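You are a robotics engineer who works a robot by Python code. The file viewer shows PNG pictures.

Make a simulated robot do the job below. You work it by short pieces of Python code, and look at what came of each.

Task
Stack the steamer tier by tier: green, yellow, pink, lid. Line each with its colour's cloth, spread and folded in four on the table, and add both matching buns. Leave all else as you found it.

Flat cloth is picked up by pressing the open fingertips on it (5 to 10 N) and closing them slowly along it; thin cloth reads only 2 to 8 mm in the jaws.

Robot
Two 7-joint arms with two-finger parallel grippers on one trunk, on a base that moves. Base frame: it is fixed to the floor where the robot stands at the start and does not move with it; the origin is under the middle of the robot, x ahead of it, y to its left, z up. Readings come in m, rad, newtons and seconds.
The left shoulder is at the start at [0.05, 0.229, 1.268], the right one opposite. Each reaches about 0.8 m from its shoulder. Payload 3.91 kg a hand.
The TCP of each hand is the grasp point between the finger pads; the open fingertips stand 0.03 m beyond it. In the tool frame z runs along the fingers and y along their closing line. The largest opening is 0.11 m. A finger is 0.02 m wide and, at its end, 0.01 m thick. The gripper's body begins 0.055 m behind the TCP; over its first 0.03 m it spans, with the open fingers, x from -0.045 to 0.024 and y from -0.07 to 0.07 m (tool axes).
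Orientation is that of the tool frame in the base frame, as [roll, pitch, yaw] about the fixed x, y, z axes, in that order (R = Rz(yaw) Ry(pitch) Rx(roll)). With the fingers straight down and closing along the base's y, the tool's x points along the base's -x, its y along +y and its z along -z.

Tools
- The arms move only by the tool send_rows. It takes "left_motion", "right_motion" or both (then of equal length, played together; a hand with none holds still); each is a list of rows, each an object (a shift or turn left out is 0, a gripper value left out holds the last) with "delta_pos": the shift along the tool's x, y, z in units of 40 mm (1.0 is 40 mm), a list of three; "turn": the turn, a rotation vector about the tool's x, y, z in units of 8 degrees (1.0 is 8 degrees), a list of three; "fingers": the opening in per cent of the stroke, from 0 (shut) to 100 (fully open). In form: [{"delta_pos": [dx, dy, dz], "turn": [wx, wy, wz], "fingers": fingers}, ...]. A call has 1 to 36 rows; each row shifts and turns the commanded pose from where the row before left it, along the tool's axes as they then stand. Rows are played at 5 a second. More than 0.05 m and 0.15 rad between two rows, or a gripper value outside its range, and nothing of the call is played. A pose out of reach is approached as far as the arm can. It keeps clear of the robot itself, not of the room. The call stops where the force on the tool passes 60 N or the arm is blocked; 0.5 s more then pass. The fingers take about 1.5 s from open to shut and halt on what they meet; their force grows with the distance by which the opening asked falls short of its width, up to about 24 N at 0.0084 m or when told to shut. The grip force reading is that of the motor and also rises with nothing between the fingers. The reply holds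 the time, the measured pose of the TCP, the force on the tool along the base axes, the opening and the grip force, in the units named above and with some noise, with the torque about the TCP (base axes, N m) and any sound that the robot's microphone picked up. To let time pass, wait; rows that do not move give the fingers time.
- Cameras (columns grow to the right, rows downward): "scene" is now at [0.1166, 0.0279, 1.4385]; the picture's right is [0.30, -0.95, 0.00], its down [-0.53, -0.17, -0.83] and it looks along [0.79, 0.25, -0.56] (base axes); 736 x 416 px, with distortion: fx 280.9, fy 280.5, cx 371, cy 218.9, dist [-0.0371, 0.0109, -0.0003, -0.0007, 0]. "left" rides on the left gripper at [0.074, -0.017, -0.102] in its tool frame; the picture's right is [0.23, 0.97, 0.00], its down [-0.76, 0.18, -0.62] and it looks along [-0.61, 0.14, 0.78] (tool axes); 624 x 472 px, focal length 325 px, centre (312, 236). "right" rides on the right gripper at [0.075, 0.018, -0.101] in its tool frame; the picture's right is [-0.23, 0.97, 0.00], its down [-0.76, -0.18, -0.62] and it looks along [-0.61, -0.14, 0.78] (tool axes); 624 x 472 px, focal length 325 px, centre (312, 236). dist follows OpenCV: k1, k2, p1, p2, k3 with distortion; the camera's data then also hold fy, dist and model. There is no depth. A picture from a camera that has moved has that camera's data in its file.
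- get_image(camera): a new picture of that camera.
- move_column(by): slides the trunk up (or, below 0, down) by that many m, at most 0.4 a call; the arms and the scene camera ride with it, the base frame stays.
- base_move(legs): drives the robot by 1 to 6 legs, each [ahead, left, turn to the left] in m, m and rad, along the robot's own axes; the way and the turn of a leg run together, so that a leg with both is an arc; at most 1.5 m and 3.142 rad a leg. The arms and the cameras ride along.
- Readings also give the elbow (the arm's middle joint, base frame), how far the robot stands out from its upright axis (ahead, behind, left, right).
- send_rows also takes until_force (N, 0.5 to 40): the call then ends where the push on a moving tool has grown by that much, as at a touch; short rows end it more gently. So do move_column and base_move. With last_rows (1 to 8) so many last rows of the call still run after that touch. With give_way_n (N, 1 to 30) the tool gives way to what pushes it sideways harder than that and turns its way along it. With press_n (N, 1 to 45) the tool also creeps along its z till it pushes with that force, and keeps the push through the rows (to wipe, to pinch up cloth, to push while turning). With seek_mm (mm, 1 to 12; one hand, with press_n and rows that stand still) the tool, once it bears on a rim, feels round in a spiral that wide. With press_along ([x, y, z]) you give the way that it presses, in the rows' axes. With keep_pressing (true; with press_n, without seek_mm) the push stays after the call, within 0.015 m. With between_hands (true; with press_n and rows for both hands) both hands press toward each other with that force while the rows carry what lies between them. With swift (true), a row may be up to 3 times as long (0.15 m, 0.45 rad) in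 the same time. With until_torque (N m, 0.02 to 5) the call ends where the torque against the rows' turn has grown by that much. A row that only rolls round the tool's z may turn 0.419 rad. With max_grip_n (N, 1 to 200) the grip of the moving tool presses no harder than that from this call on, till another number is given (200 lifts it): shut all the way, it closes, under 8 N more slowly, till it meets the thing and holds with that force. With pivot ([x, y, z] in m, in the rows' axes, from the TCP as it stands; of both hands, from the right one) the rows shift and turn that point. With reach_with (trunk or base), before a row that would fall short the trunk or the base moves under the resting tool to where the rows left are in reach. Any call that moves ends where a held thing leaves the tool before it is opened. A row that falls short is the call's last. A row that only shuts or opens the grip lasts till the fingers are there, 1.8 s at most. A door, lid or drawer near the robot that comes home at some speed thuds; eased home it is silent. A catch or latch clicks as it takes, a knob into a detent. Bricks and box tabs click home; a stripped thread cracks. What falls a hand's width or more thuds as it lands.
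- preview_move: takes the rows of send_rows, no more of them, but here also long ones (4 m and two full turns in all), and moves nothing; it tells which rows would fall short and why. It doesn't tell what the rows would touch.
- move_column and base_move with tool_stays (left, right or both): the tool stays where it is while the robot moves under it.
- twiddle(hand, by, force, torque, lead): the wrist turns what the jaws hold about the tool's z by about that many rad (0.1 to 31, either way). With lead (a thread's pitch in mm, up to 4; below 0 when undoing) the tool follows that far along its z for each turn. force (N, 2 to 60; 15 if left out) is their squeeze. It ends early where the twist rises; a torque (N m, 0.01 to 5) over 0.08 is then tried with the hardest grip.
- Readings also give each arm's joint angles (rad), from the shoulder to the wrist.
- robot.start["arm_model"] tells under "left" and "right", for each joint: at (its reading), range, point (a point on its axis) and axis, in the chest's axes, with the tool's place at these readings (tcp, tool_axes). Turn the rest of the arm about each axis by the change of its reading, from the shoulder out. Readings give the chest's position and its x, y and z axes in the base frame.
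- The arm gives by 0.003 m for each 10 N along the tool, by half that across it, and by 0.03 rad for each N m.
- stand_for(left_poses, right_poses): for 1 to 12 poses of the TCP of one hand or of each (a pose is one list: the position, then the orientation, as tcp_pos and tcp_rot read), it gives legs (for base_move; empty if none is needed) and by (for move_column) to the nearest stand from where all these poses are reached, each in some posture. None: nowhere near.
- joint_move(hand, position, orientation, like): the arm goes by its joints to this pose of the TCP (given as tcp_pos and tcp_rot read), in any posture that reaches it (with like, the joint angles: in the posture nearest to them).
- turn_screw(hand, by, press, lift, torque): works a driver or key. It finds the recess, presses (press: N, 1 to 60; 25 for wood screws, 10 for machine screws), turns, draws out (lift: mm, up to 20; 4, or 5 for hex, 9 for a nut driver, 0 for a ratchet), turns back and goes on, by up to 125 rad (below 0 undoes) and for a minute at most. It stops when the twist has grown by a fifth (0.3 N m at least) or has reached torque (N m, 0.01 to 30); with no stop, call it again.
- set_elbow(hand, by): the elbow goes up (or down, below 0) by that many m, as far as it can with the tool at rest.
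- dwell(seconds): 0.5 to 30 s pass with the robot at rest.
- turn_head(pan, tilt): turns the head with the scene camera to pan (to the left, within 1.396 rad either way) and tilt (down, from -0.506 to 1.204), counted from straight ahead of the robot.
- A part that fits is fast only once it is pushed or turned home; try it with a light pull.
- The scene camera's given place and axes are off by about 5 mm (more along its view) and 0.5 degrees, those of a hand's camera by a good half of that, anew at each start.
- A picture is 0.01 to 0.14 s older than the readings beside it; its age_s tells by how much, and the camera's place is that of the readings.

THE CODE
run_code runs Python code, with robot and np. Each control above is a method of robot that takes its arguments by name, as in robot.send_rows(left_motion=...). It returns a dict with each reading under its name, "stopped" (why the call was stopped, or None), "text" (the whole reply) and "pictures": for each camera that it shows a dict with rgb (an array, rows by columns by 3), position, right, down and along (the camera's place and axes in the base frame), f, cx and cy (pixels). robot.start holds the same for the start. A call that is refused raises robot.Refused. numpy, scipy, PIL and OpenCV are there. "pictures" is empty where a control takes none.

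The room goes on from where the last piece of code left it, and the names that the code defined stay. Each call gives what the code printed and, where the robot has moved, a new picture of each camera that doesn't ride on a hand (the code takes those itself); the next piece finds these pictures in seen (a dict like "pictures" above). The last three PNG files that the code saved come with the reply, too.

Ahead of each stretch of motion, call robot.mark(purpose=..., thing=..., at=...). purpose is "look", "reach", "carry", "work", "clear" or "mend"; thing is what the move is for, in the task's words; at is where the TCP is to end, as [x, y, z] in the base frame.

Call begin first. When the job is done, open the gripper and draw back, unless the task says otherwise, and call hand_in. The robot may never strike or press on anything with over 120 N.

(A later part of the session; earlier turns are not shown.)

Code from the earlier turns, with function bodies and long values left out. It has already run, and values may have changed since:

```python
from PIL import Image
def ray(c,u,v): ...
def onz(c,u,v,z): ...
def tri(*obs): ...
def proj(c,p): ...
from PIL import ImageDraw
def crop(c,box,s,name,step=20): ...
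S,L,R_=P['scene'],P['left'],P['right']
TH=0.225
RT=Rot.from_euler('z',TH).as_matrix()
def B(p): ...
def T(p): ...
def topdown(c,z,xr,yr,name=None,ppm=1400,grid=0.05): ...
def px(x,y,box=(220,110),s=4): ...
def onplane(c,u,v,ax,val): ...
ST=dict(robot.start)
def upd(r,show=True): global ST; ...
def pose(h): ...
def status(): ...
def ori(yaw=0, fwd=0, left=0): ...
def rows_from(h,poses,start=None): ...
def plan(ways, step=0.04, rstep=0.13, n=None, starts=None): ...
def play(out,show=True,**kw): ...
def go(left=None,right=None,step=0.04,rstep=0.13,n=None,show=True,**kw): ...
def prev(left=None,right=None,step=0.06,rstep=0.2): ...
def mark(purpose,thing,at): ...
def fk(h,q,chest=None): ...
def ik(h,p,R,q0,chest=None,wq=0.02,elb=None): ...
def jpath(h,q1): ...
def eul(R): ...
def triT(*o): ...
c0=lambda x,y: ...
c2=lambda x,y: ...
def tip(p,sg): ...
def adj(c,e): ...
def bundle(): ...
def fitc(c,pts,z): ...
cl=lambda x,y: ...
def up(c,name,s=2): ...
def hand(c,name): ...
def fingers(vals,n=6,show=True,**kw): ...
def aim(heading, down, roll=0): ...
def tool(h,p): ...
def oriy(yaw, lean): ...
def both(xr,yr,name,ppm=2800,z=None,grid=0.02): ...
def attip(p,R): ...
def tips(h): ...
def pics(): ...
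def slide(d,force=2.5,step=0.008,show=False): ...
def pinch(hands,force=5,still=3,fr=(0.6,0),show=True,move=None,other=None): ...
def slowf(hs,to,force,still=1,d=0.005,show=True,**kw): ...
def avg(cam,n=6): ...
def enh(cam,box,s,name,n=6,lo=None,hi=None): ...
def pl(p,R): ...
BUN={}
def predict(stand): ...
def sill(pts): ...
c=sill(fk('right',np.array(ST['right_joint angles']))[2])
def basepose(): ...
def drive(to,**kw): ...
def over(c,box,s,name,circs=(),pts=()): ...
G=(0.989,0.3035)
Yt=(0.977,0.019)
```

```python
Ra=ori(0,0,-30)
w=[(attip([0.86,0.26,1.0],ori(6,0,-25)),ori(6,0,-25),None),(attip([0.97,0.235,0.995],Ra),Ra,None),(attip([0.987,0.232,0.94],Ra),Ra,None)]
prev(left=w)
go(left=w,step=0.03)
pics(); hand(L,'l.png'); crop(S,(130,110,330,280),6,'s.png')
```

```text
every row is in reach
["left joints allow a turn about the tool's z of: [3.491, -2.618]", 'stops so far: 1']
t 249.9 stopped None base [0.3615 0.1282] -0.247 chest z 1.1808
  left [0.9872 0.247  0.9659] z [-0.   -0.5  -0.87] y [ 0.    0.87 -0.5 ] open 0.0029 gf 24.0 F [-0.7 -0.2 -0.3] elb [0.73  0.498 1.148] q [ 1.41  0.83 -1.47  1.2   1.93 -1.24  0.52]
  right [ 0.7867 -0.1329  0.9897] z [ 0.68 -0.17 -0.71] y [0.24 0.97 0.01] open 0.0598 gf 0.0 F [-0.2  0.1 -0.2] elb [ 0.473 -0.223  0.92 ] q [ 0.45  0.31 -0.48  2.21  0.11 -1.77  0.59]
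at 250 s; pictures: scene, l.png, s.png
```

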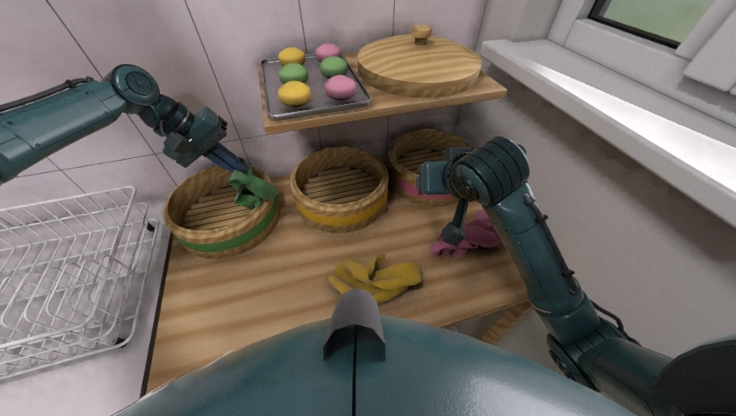

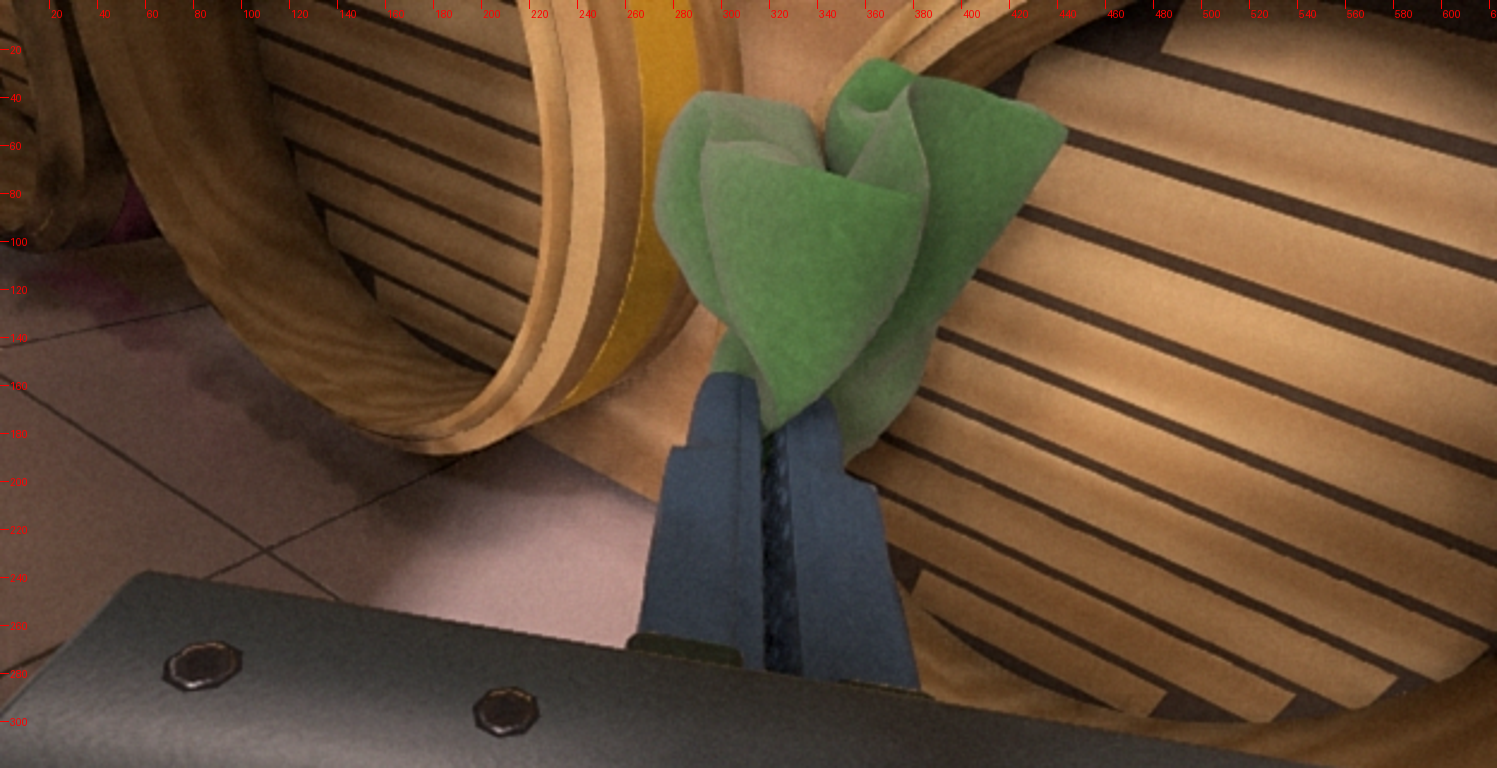

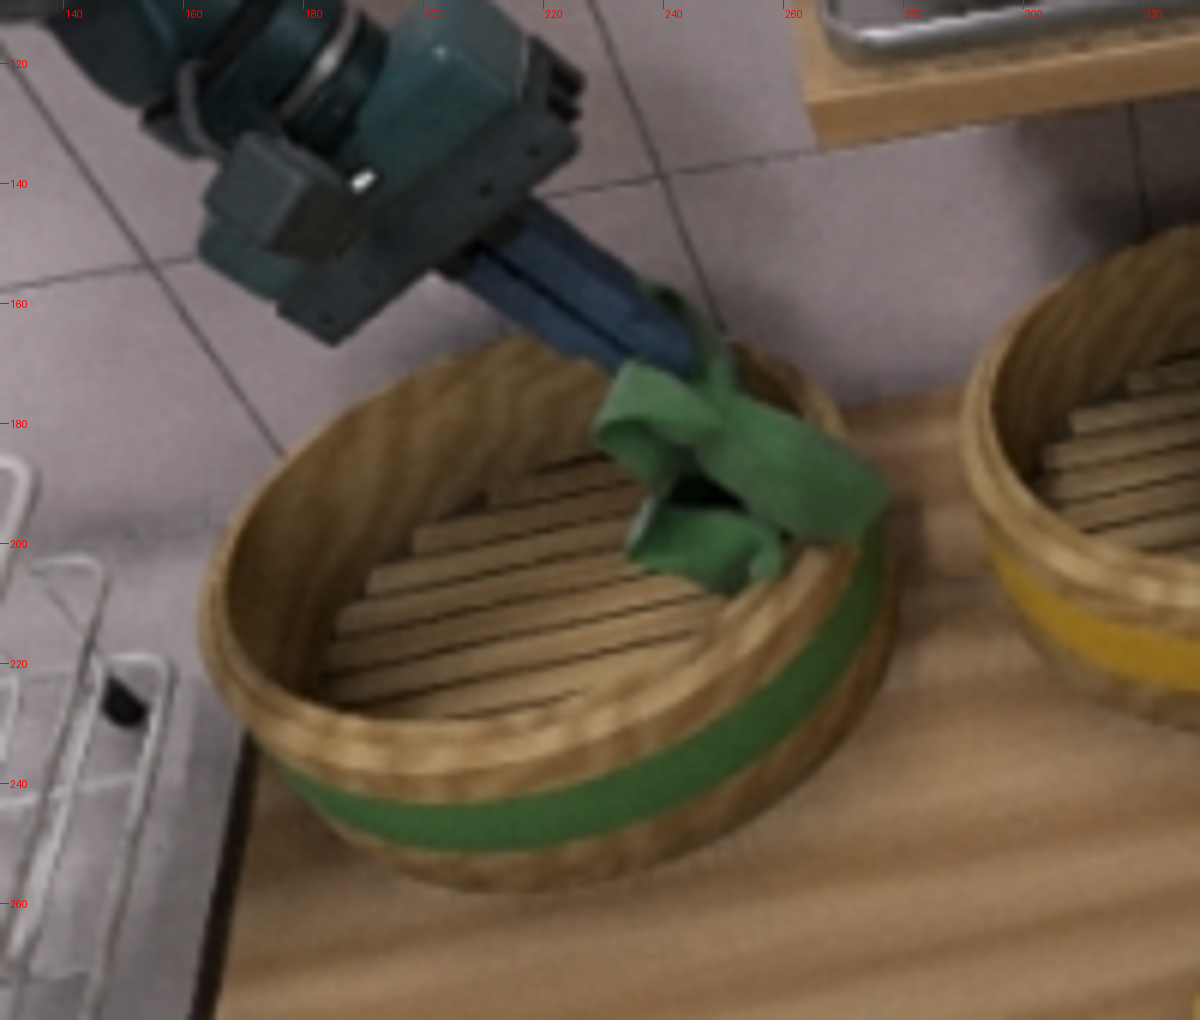

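```python
go(left=[(attip([0.995,0.255,0.94],Ra),Ra,None),(attip([0.997,0.28,0.925],Ra),Ra,None)],step=0.02)
pics(); hand(L,'l.png'); crop(S,(130,110,330,280),6,'s.png')
```

```text
["left joints allow a turn about the tool's z of: [3.316, -2.618]", 'stops so far: 1']
t 251.2 stopped None base [0.3615 0.1282] -0.247 chest z 1.1791
  left [0.9973 0.2951 0.9513] z [-0.   -0.5  -0.87] y [-0.    0.87 -0.5 ] open 0.0029 gf 23.9 F [-0.4 -0.1 -0.4] elb [0.723 0.51  1.145] q [ 1.4   0.88 -1.49  1.11  1.99 -1.26  0.38]
  right [ 0.7867 -0.1329  0.9896] z [ 0.68 -0.17 -0.71] y [0.24 0.97 0.01] open 0.0598 gf 0.1 F [-0.3  0.1  0. ] elb [ 0.474 -0.223  0.919] q [ 0.45  0.31 -0.48  2.22  0.12 -1.78  0.59]
at 252 s; pictures: scene, l.png, s.png
```

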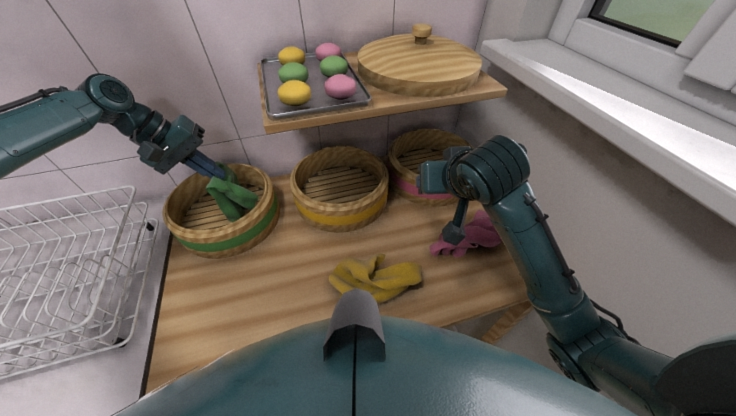

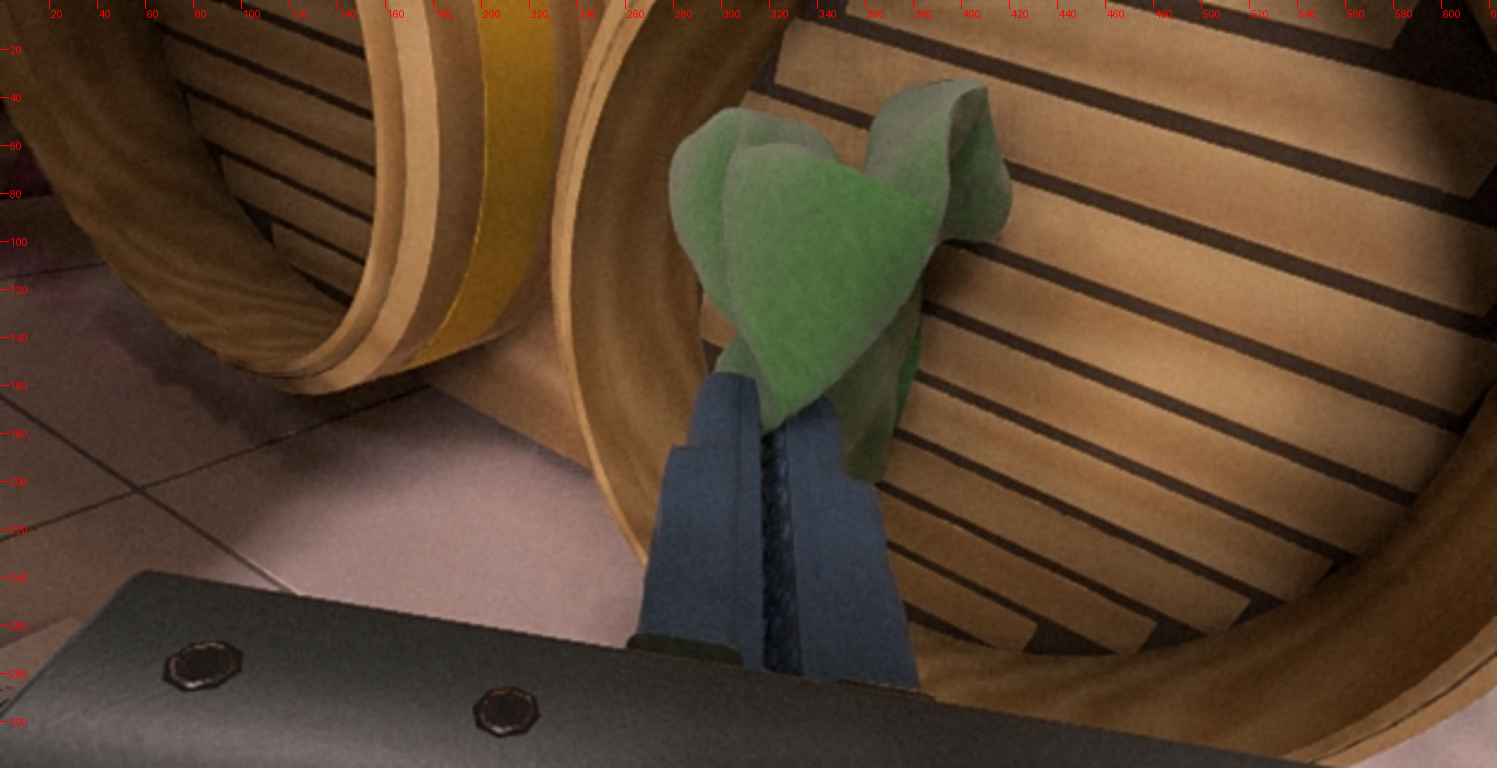

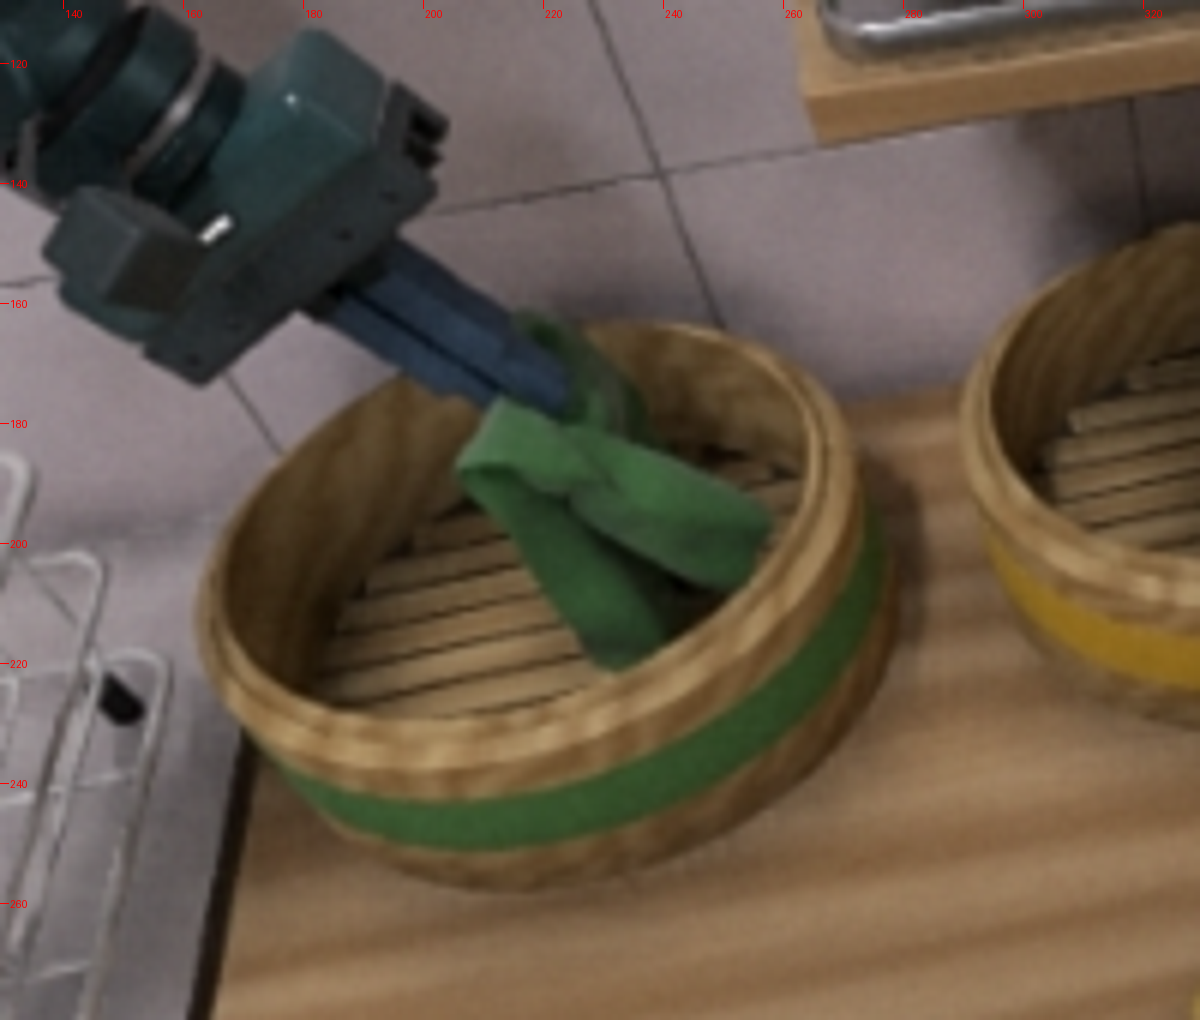

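```python
def wp(p,R,o=None): return (attip(p,R),R,o)
go(left=[wp([0.995,0.283,0.909],Ra),wp([0.993,0.31,0.899],ori(0,0,-27)),wp([0.992,0.334,0.881],ori(0,0,-20))],step=0.015,rstep=0.08)
pics(); hand(L,'l.png'); crop(S,(130,110,330,280),6,'s.png')
```

```text
["left joints allow a turn about the tool's z of: [3.316, -2.618]", 'stops so far: 1']
t 254.2 stopped None base [0.3615 0.1282] -0.247 chest z 1.1792
  left [0.9924 0.344  0.9089] z [ 0.   -0.35 -0.94] y [ 0.    0.94 -0.35] open 0.0029 gf 23.9 F [-0.5 -0.2 -0.4] elb [0.716 0.518 1.139] q [ 1.37  0.91 -1.54  1.11  1.85 -1.26  0.36]
  right [ 0.7867 -0.1329  0.9896] z [ 0.68 -0.17 -0.71] y [0.24 0.97 0.01] open 0.0598 gf 0.1 F [-0.4  0.1  0. ] elb [ 0.474 -0.223  0.919] q [ 0.45  0.31 -0.48  2.22  0.12 -1.78  0.59]
at 254 s; pictures: scene, l.png, s.png
```

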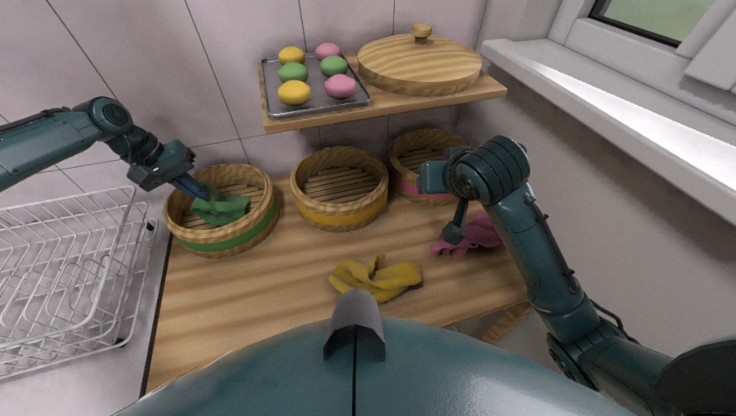

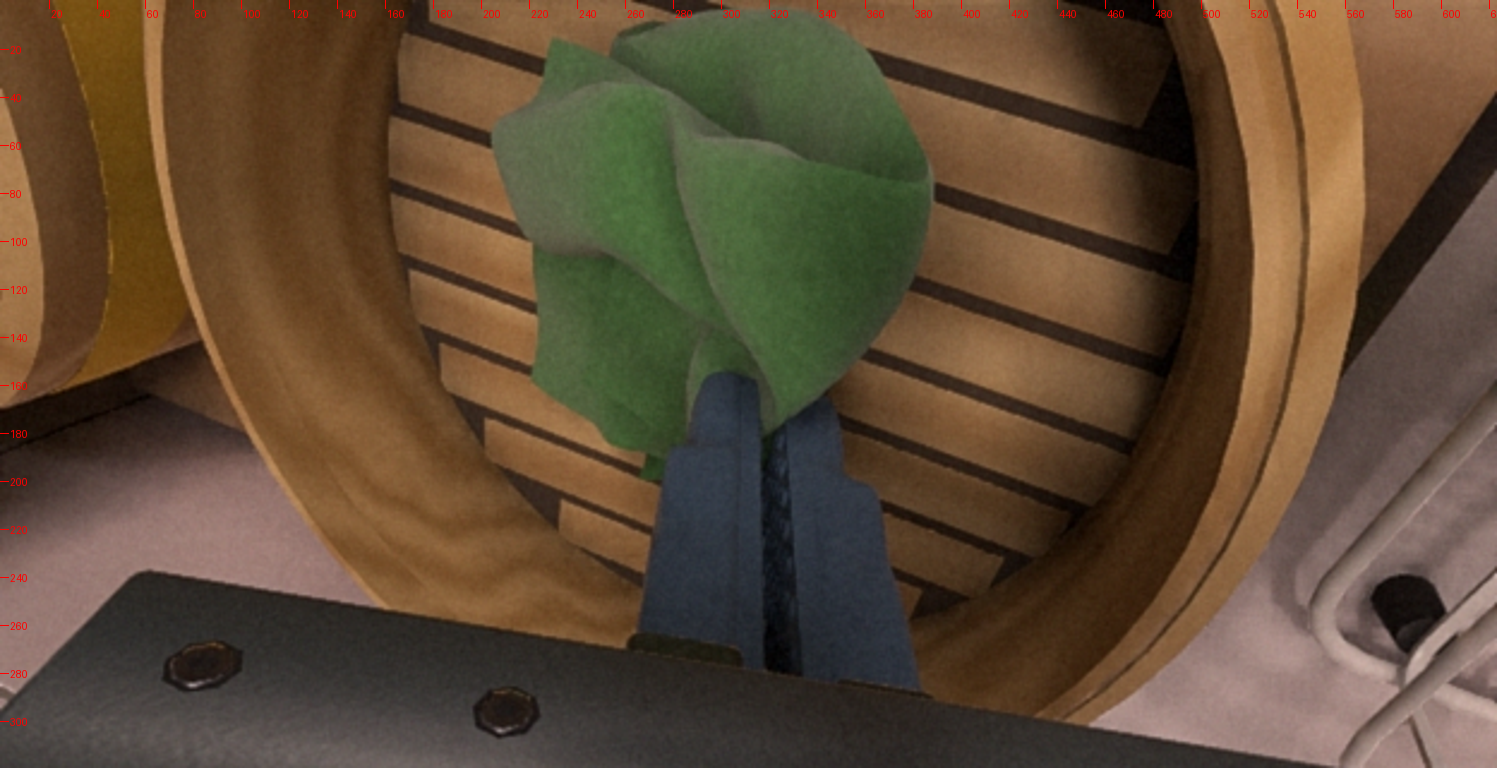

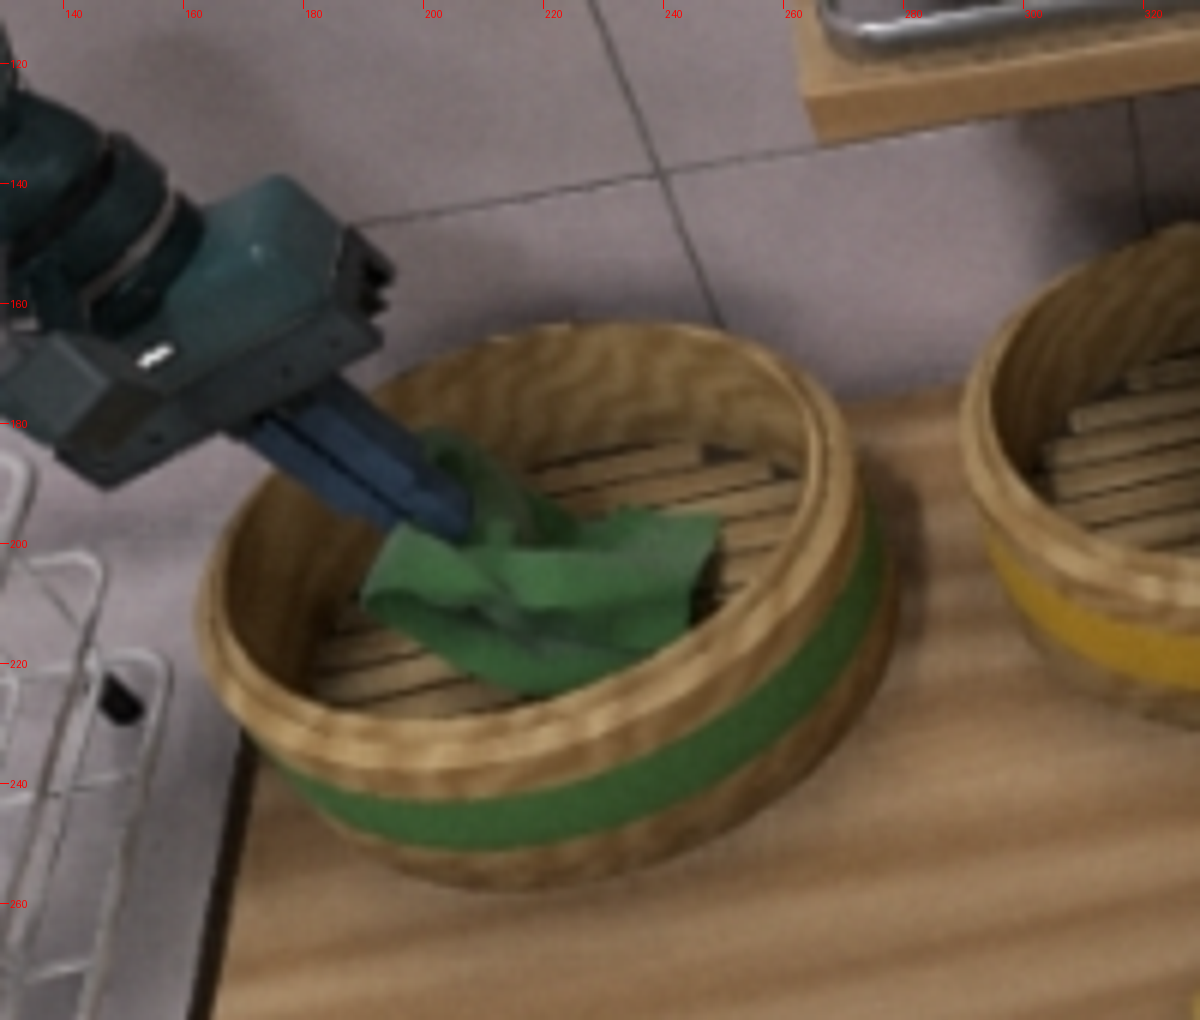

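```python
go(left=[wp([0.994,0.352,0.858],ori(0,0,-10)),wp([0.995,0.36,0.836],ori(0,0,-3))],step=0.015,rstep=0.08)
pics(); hand(L,'l0.png')
mark('clear','green cloth',[0.985,0.32,0.97])
go(left=[(pose('left')[0]+[0,-0.001,0.001],None,0.035)],n=2,show=False)
go(left=[([0.995,0.358,0.90],ori(0,0,-3),0.035),([0.99,0.335,0.945],ori(-5,3,0),0.05),([0.98,0.315,0.975],ori(-10,6,0),0.066)],step=0.03)
pics(); hand(L,'l.png'); crop(S,(130,110,330,280),6,'s.png')
```

```text
["left joints allow a turn about the tool's z of: [3.491, -2.443]", 'stops so far: 1']
t 255.6 stopped None base [0.3615 0.1282] -0.247 chest z 1.1803
  left [0.9952 0.3617 0.8659] z [-0.   -0.05 -1.  ] y [-0.    1.   -0.05] open 0.0029 gf 23.7 F [-0.5 -0.3 -0.8] elb [0.732 0.492 1.138] q [ 1.39  0.81 -1.69  1.06  1.63 -1.27  0.48]
  right [ 0.7868 -0.1329  0.99  ] z [ 0.68 -0.17 -0.71] y [0.24 0.97 0.01] open 0.0598 gf 0.2 F [-0.3 -0.  -0.1] elb [ 0.474 -0.223  0.92 ] q [ 0.45  0.31 -0.48  2.21  0.12 -1.78  0.59]
["left joints allow a turn about the tool's z of: [3.491, -2.443]", 'stops so far: 1']
["left joints allow a turn about the tool's z of: [3.491, -2.269]", 'stops so far: 1']
t 258.6 stopped None base [0.3615 0.1282] -0.247 chest z 1.181
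  left [0.9797 0.3148 0.9759] z [ 0.1   0.   -0.99] y [0.17 0.98 0.02] open 0.0659 gf 0.0 F [-0.  -0.1 -0.2] elb [0.728 0.505 1.187] q [ 1.61  0.86 -1.68  1.37  1.54 -1.42  0.59]
  right [ 0.7866 -0.1329  0.9895] z [ 0.68 -0.17 -0.71] y [0.24 0.97 0.01] open 0.0598 gf 0.0 F [-0.5  0.  -0.2] elb [ 0.473 -0.223  0.921] q [ 0.45  0.31 -0.48  2.21  0.11 -1.77  0.59]
at 259 s; pictures: scene, l0.png, l.png, s.png
```

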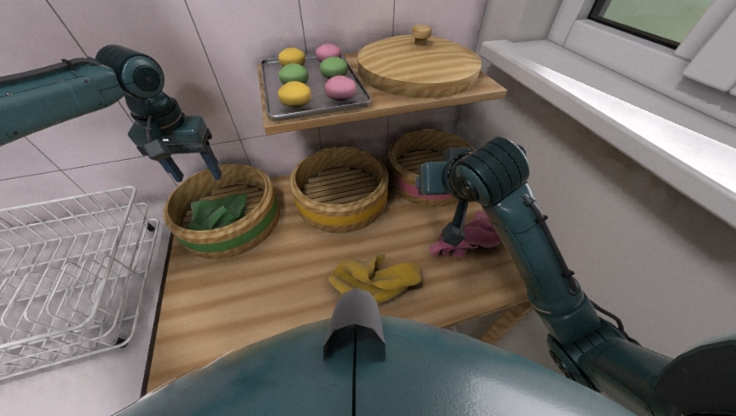

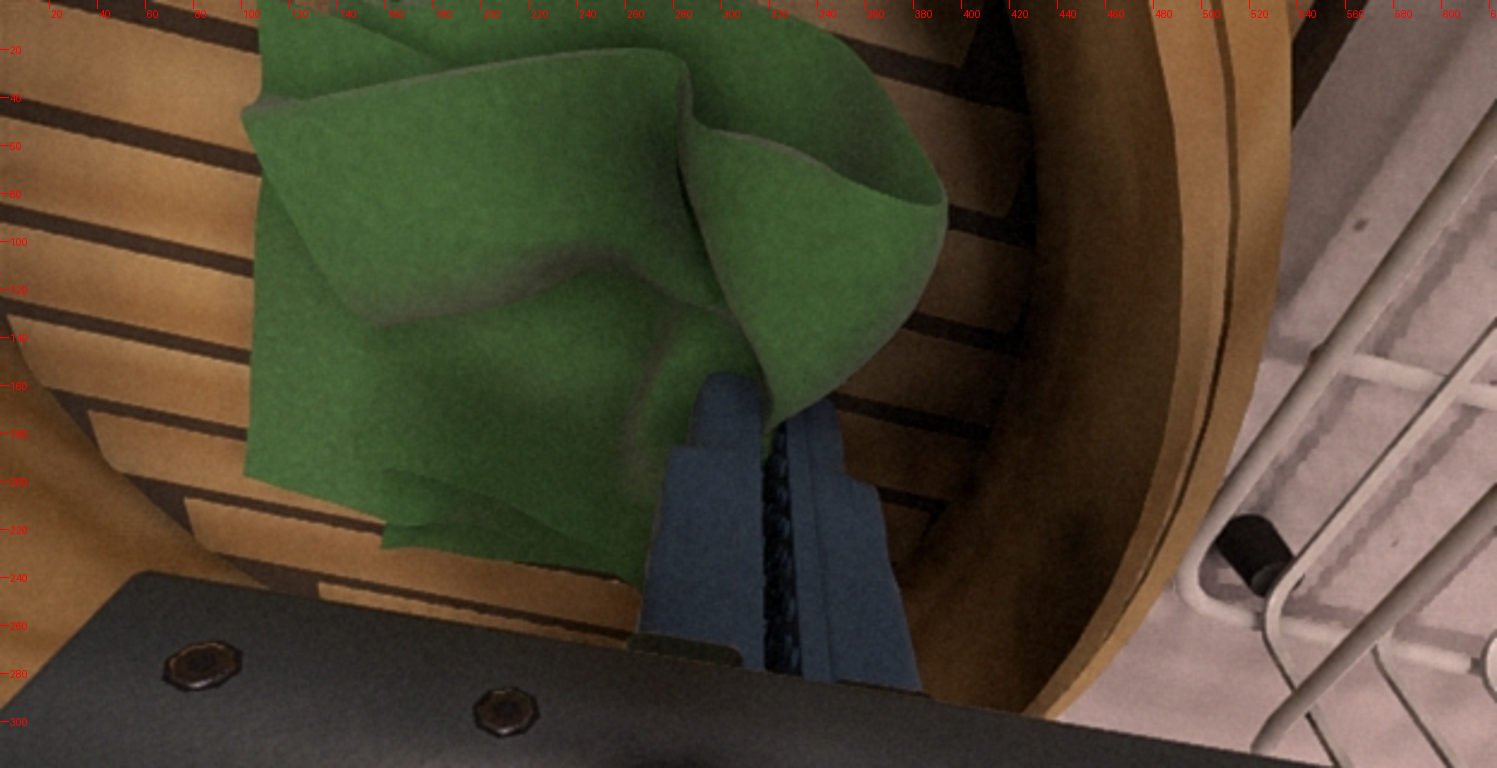

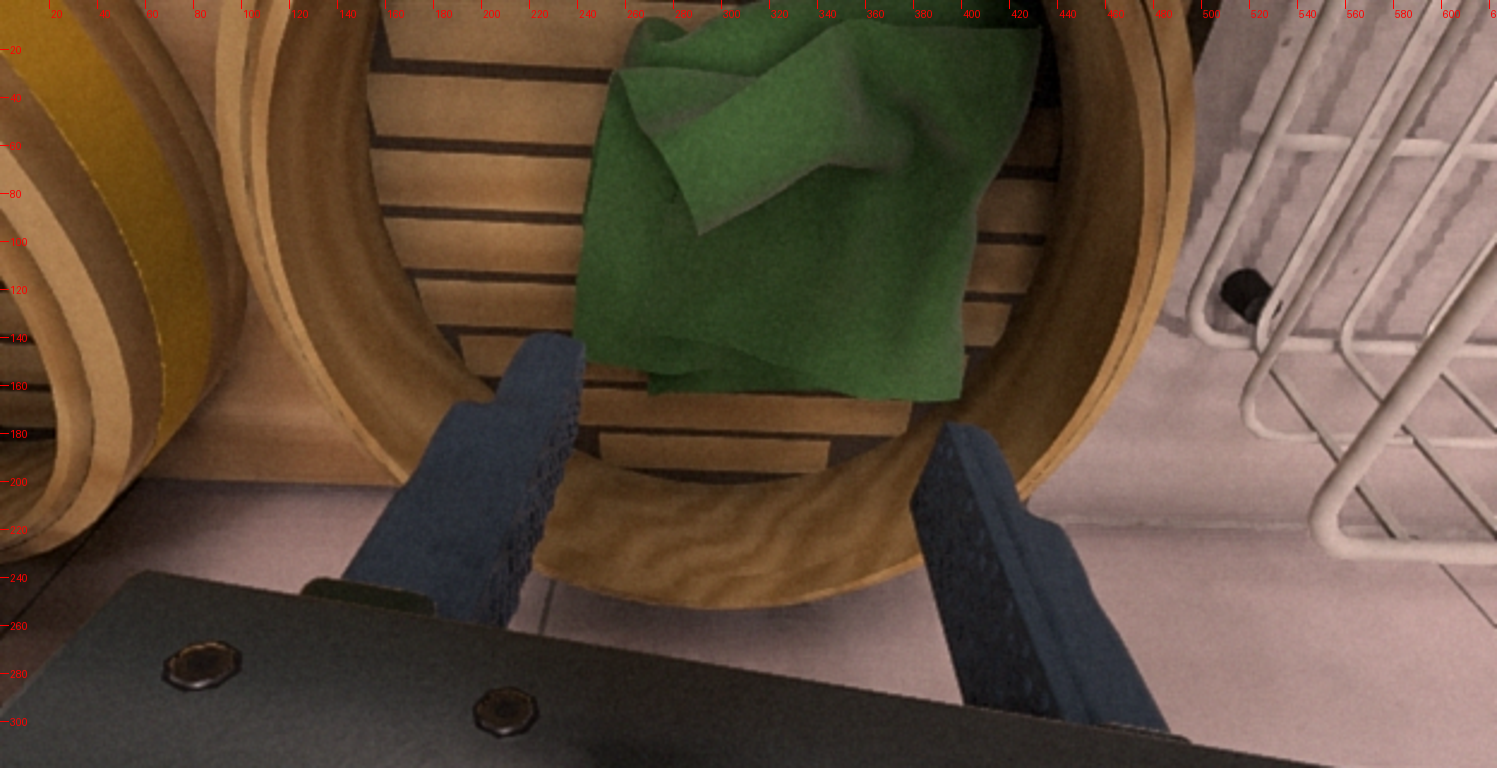

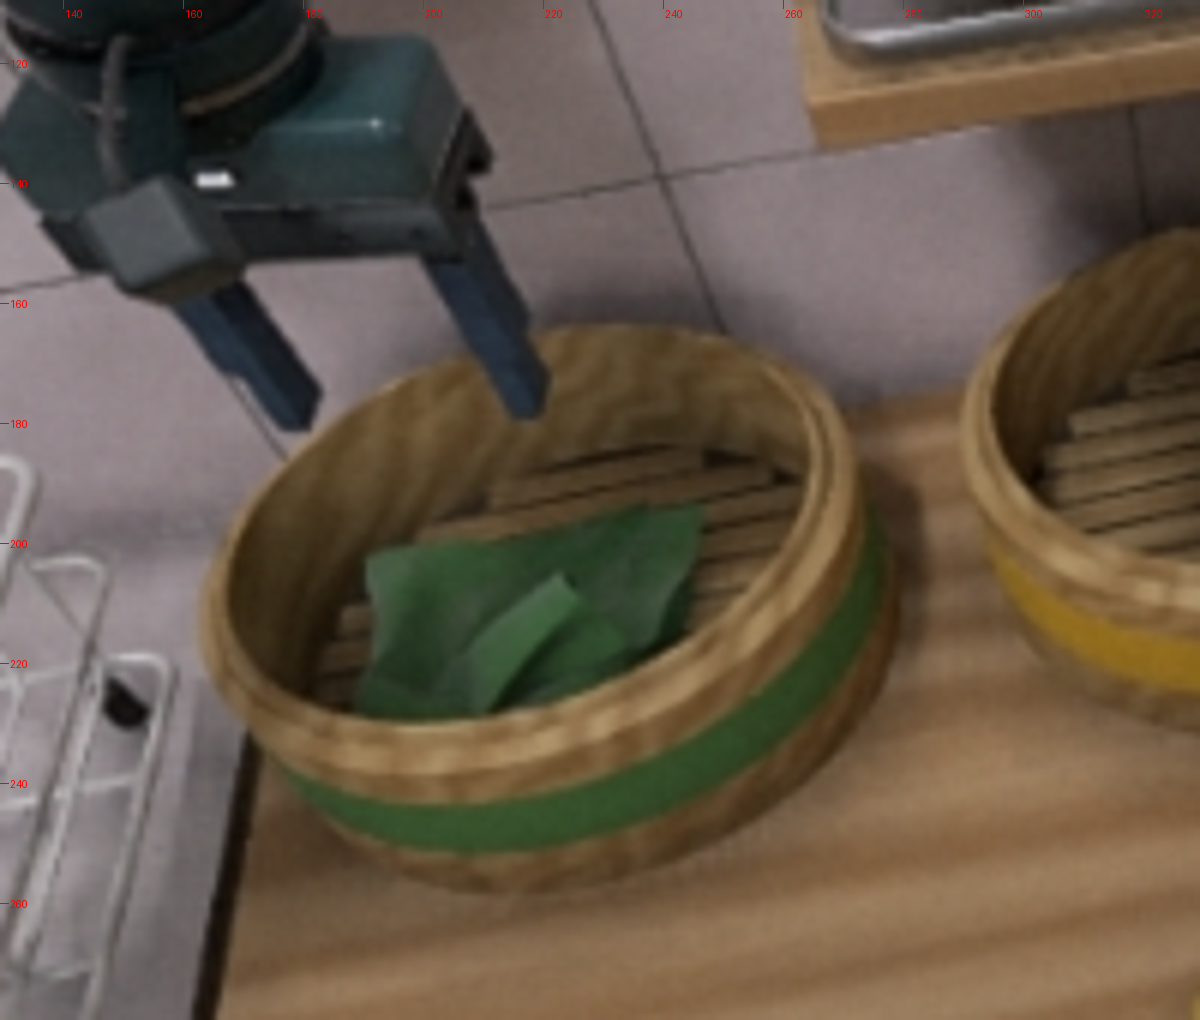

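```python
print(triT((S,222.5,205.3),(L,291,97)))
print(triT((S,246,193.7),(L,239,147)),triT((S,190.5,202.5),(L,400,166)),triT((S,237,193.7),(L,270,163)))
topdown(L,0.826,(0.87,1.11),(0.18,0.43),'t2.png',4500,0.02)
enh('left',(220,0,460,180),6,'l.png');enh('scene',(180,185,260,240),16,'s.png')
```

```text
(array([0.9784, 0.2998, 0.8616]), [0.0004, 0.0004])
(array([1.0334, 0.256 , 0.833 ]), [0.0015, 0.0015]) (array([1.0422, 0.3901, 0.8344]), [0.002, 0.002]) (array([1.0515, 0.2805, 0.8245]), [0.0005, 0.0005])
at 259 s; pictures: t2.png, l.png, s.png
```

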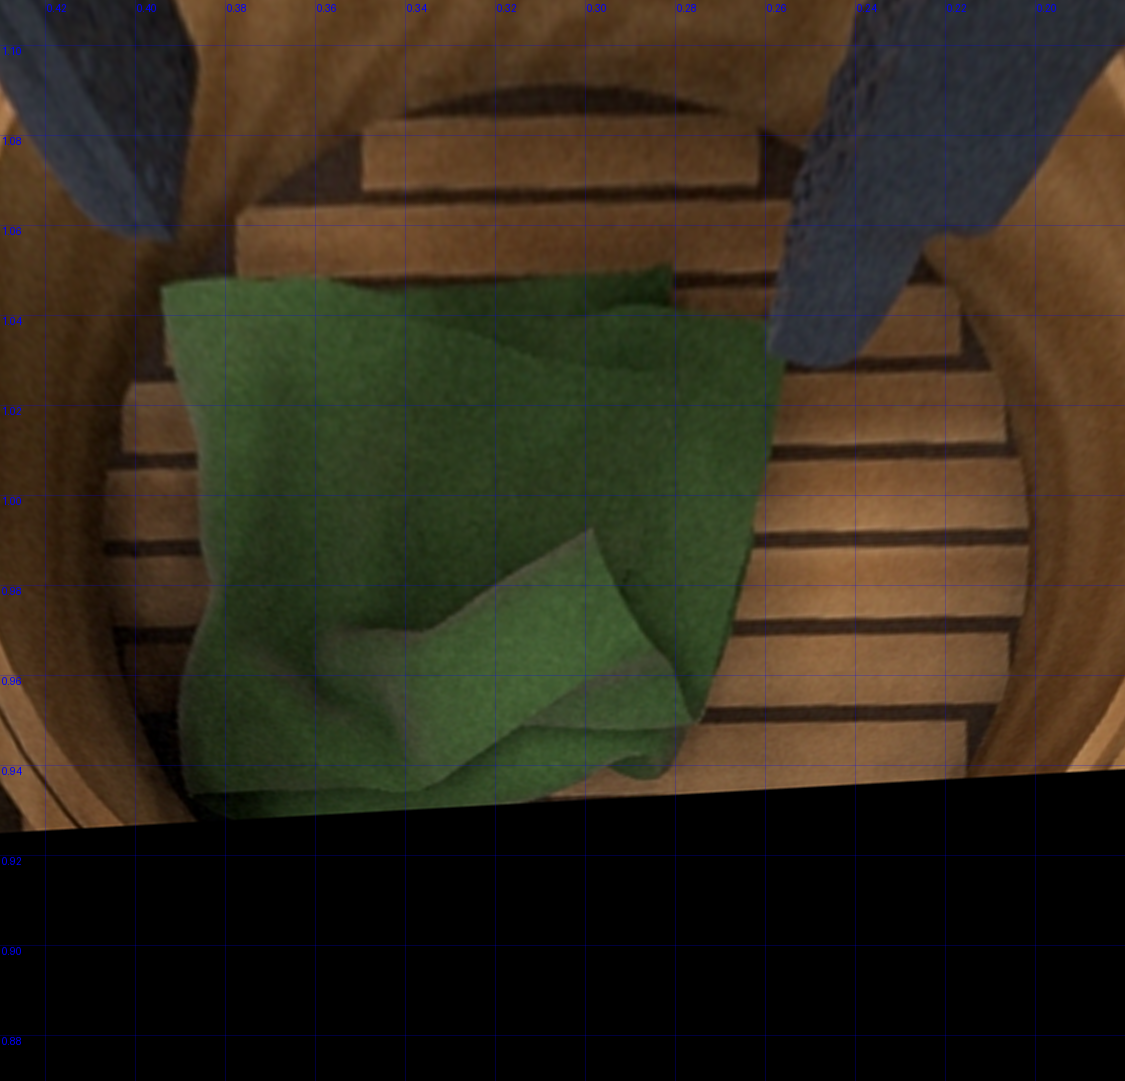

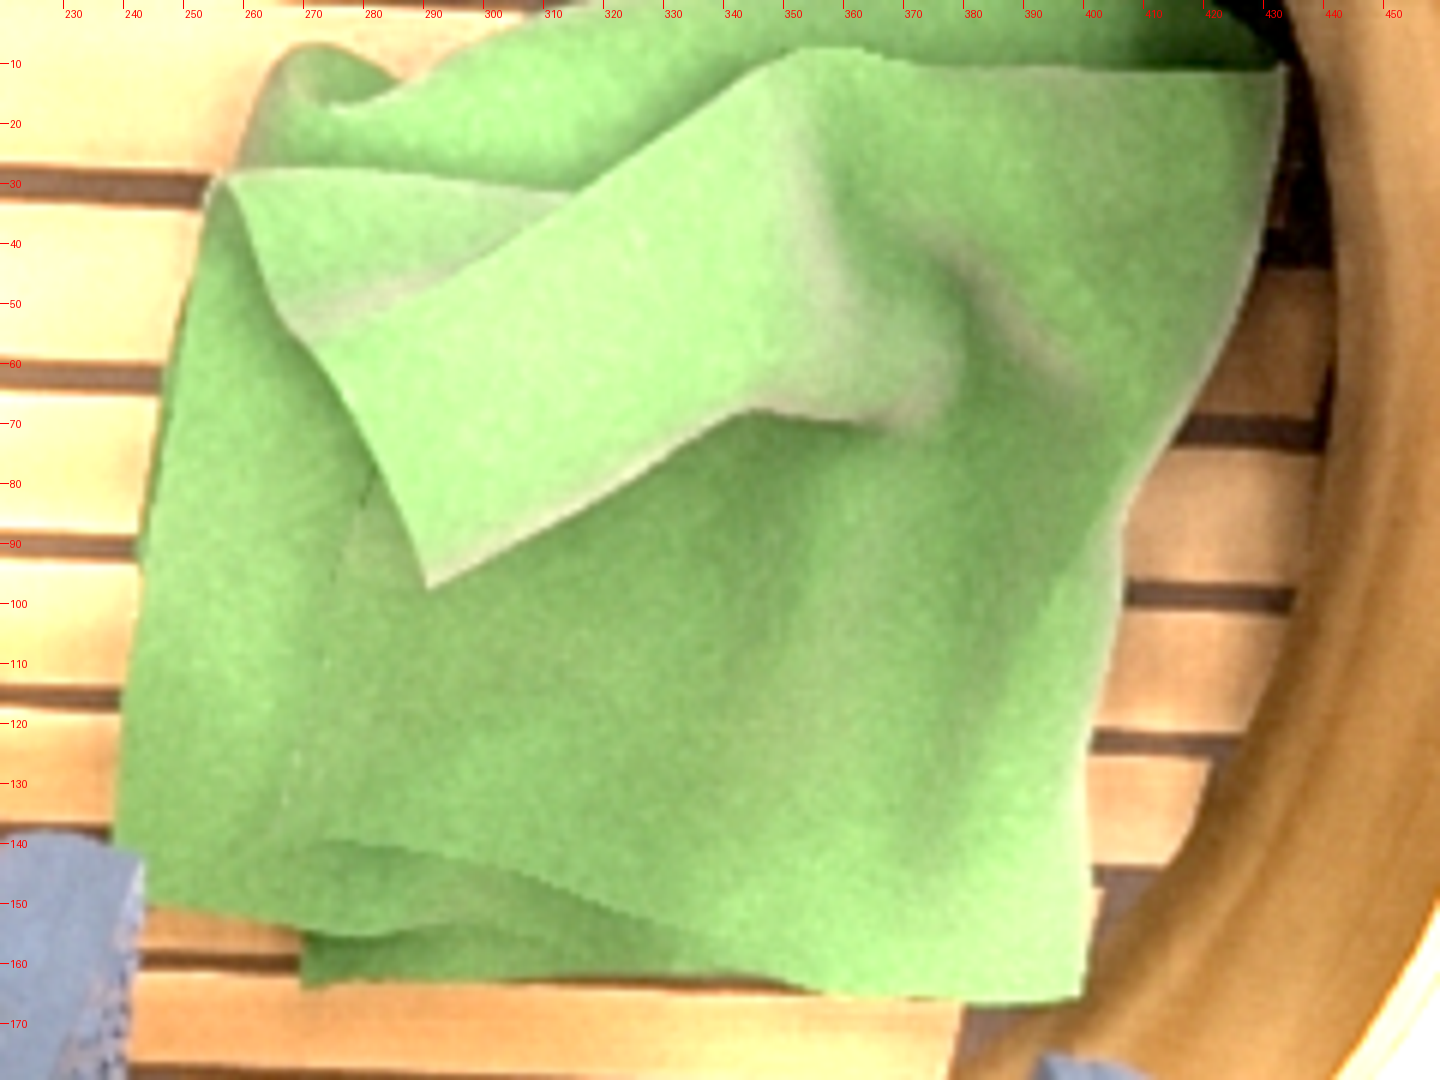

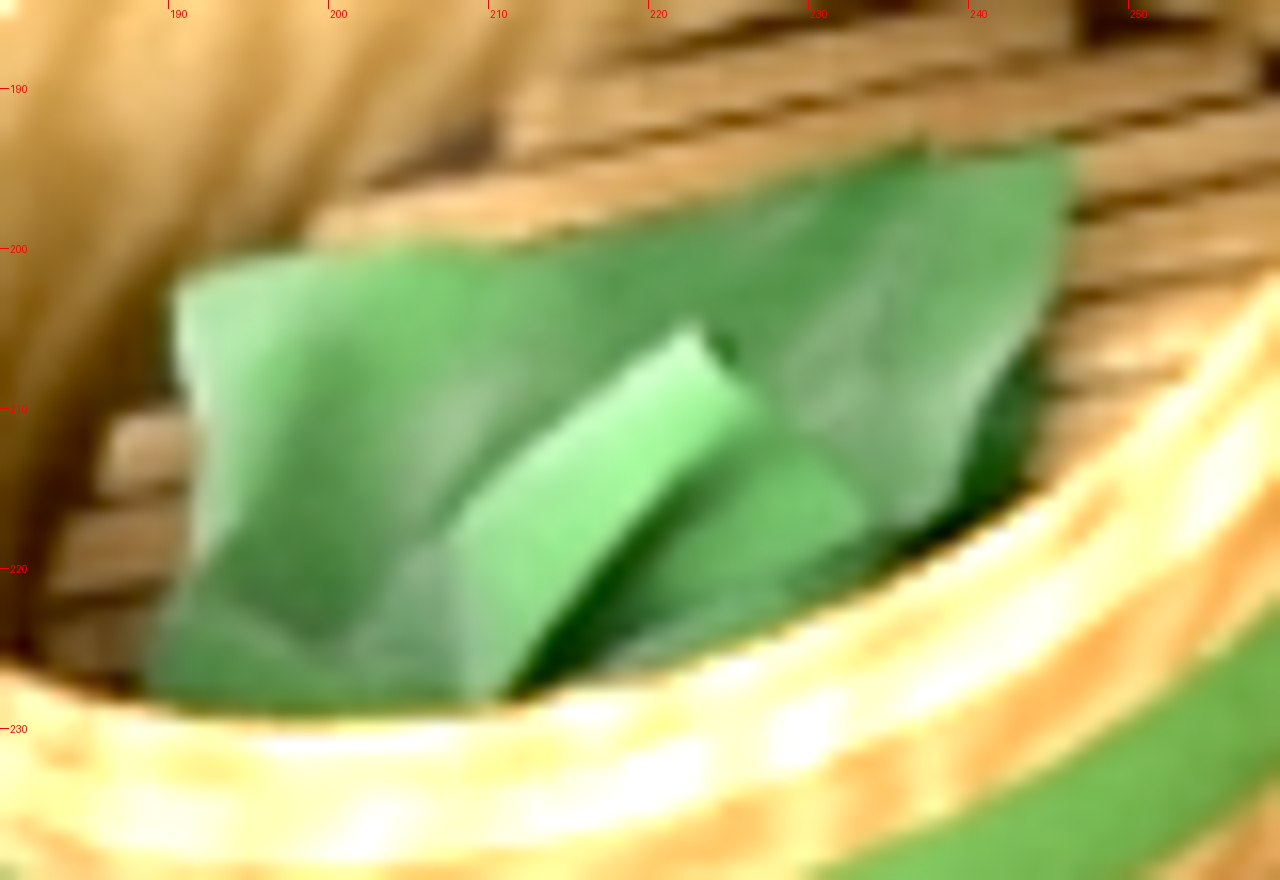

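```python
mark('work','green cloth',[0.972,0.298,0.856])
Rs=ori(-60,-3.5,-2);pin=np.array([1.016,0.324,0.826])
def pinpose(pin,R,o,side=1): return attip(pin-side*(o/2+0.005)*R[:,1],R)
go(left=[(pinpose(pin+[0,0,0.07],Rs,0.01),ori(-40,0,0),0.01),(pinpose(pin+[0,0,0.012],Rs,0.01),Rs,0.01)],step=0.03,show=False)
go(left=[(pinpose(pin+[0,0,-0.012],Rs,0.01),Rs,None)],step=0.006,until_force=2.0)
pics(); hand(L,'l0.png')
print(tips('left'))
```

```text
["left joints allow a turn about the tool's z of: [2.269, -3.491]", 'stops so far: 1']
["left joints allow a turn about the tool's z of: [2.269, -3.491]", 'stops so far: 1', "stopped in row 5 (left hand): the force on the tool changed by as much as was asked; the commanded pose now lies on the row's line, as far along as the tool got"]
t 262.4 stopped stopped in row 5 (left hand): the force on the tool changed by as much as was asked; the commanded pose now lies on the row's line, as far along as the tool got base [0.3615 0.1282] -0.247 chest z 1.1806
  left [1.0101 0.3199 0.8497] z [-0.06 -0.03 -1.  ] y [ 0.86  0.5  -0.07] open 0.0103 gf 0.1 F [-0.4 -0.2  0.8] elb [0.754 0.435 1.122] q [ 1.35  0.61 -1.66  0.82  1.64 -1.34 -0.6 ]
  right [ 0.7864 -0.133   0.9895] z [ 0.68 -0.17 -0.71] y [0.24 0.97 0.01] open 0.0598 gf 0.0 F [-0.2  0.  -0.3] elb [ 0.473 -0.223  0.92 ] q [ 0.45  0.31 -0.48  2.21  0.11 -1.77  0.59]
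[1.0083 0.3191 0.8198]
at 262 s; pictures: scene, l0.png
```

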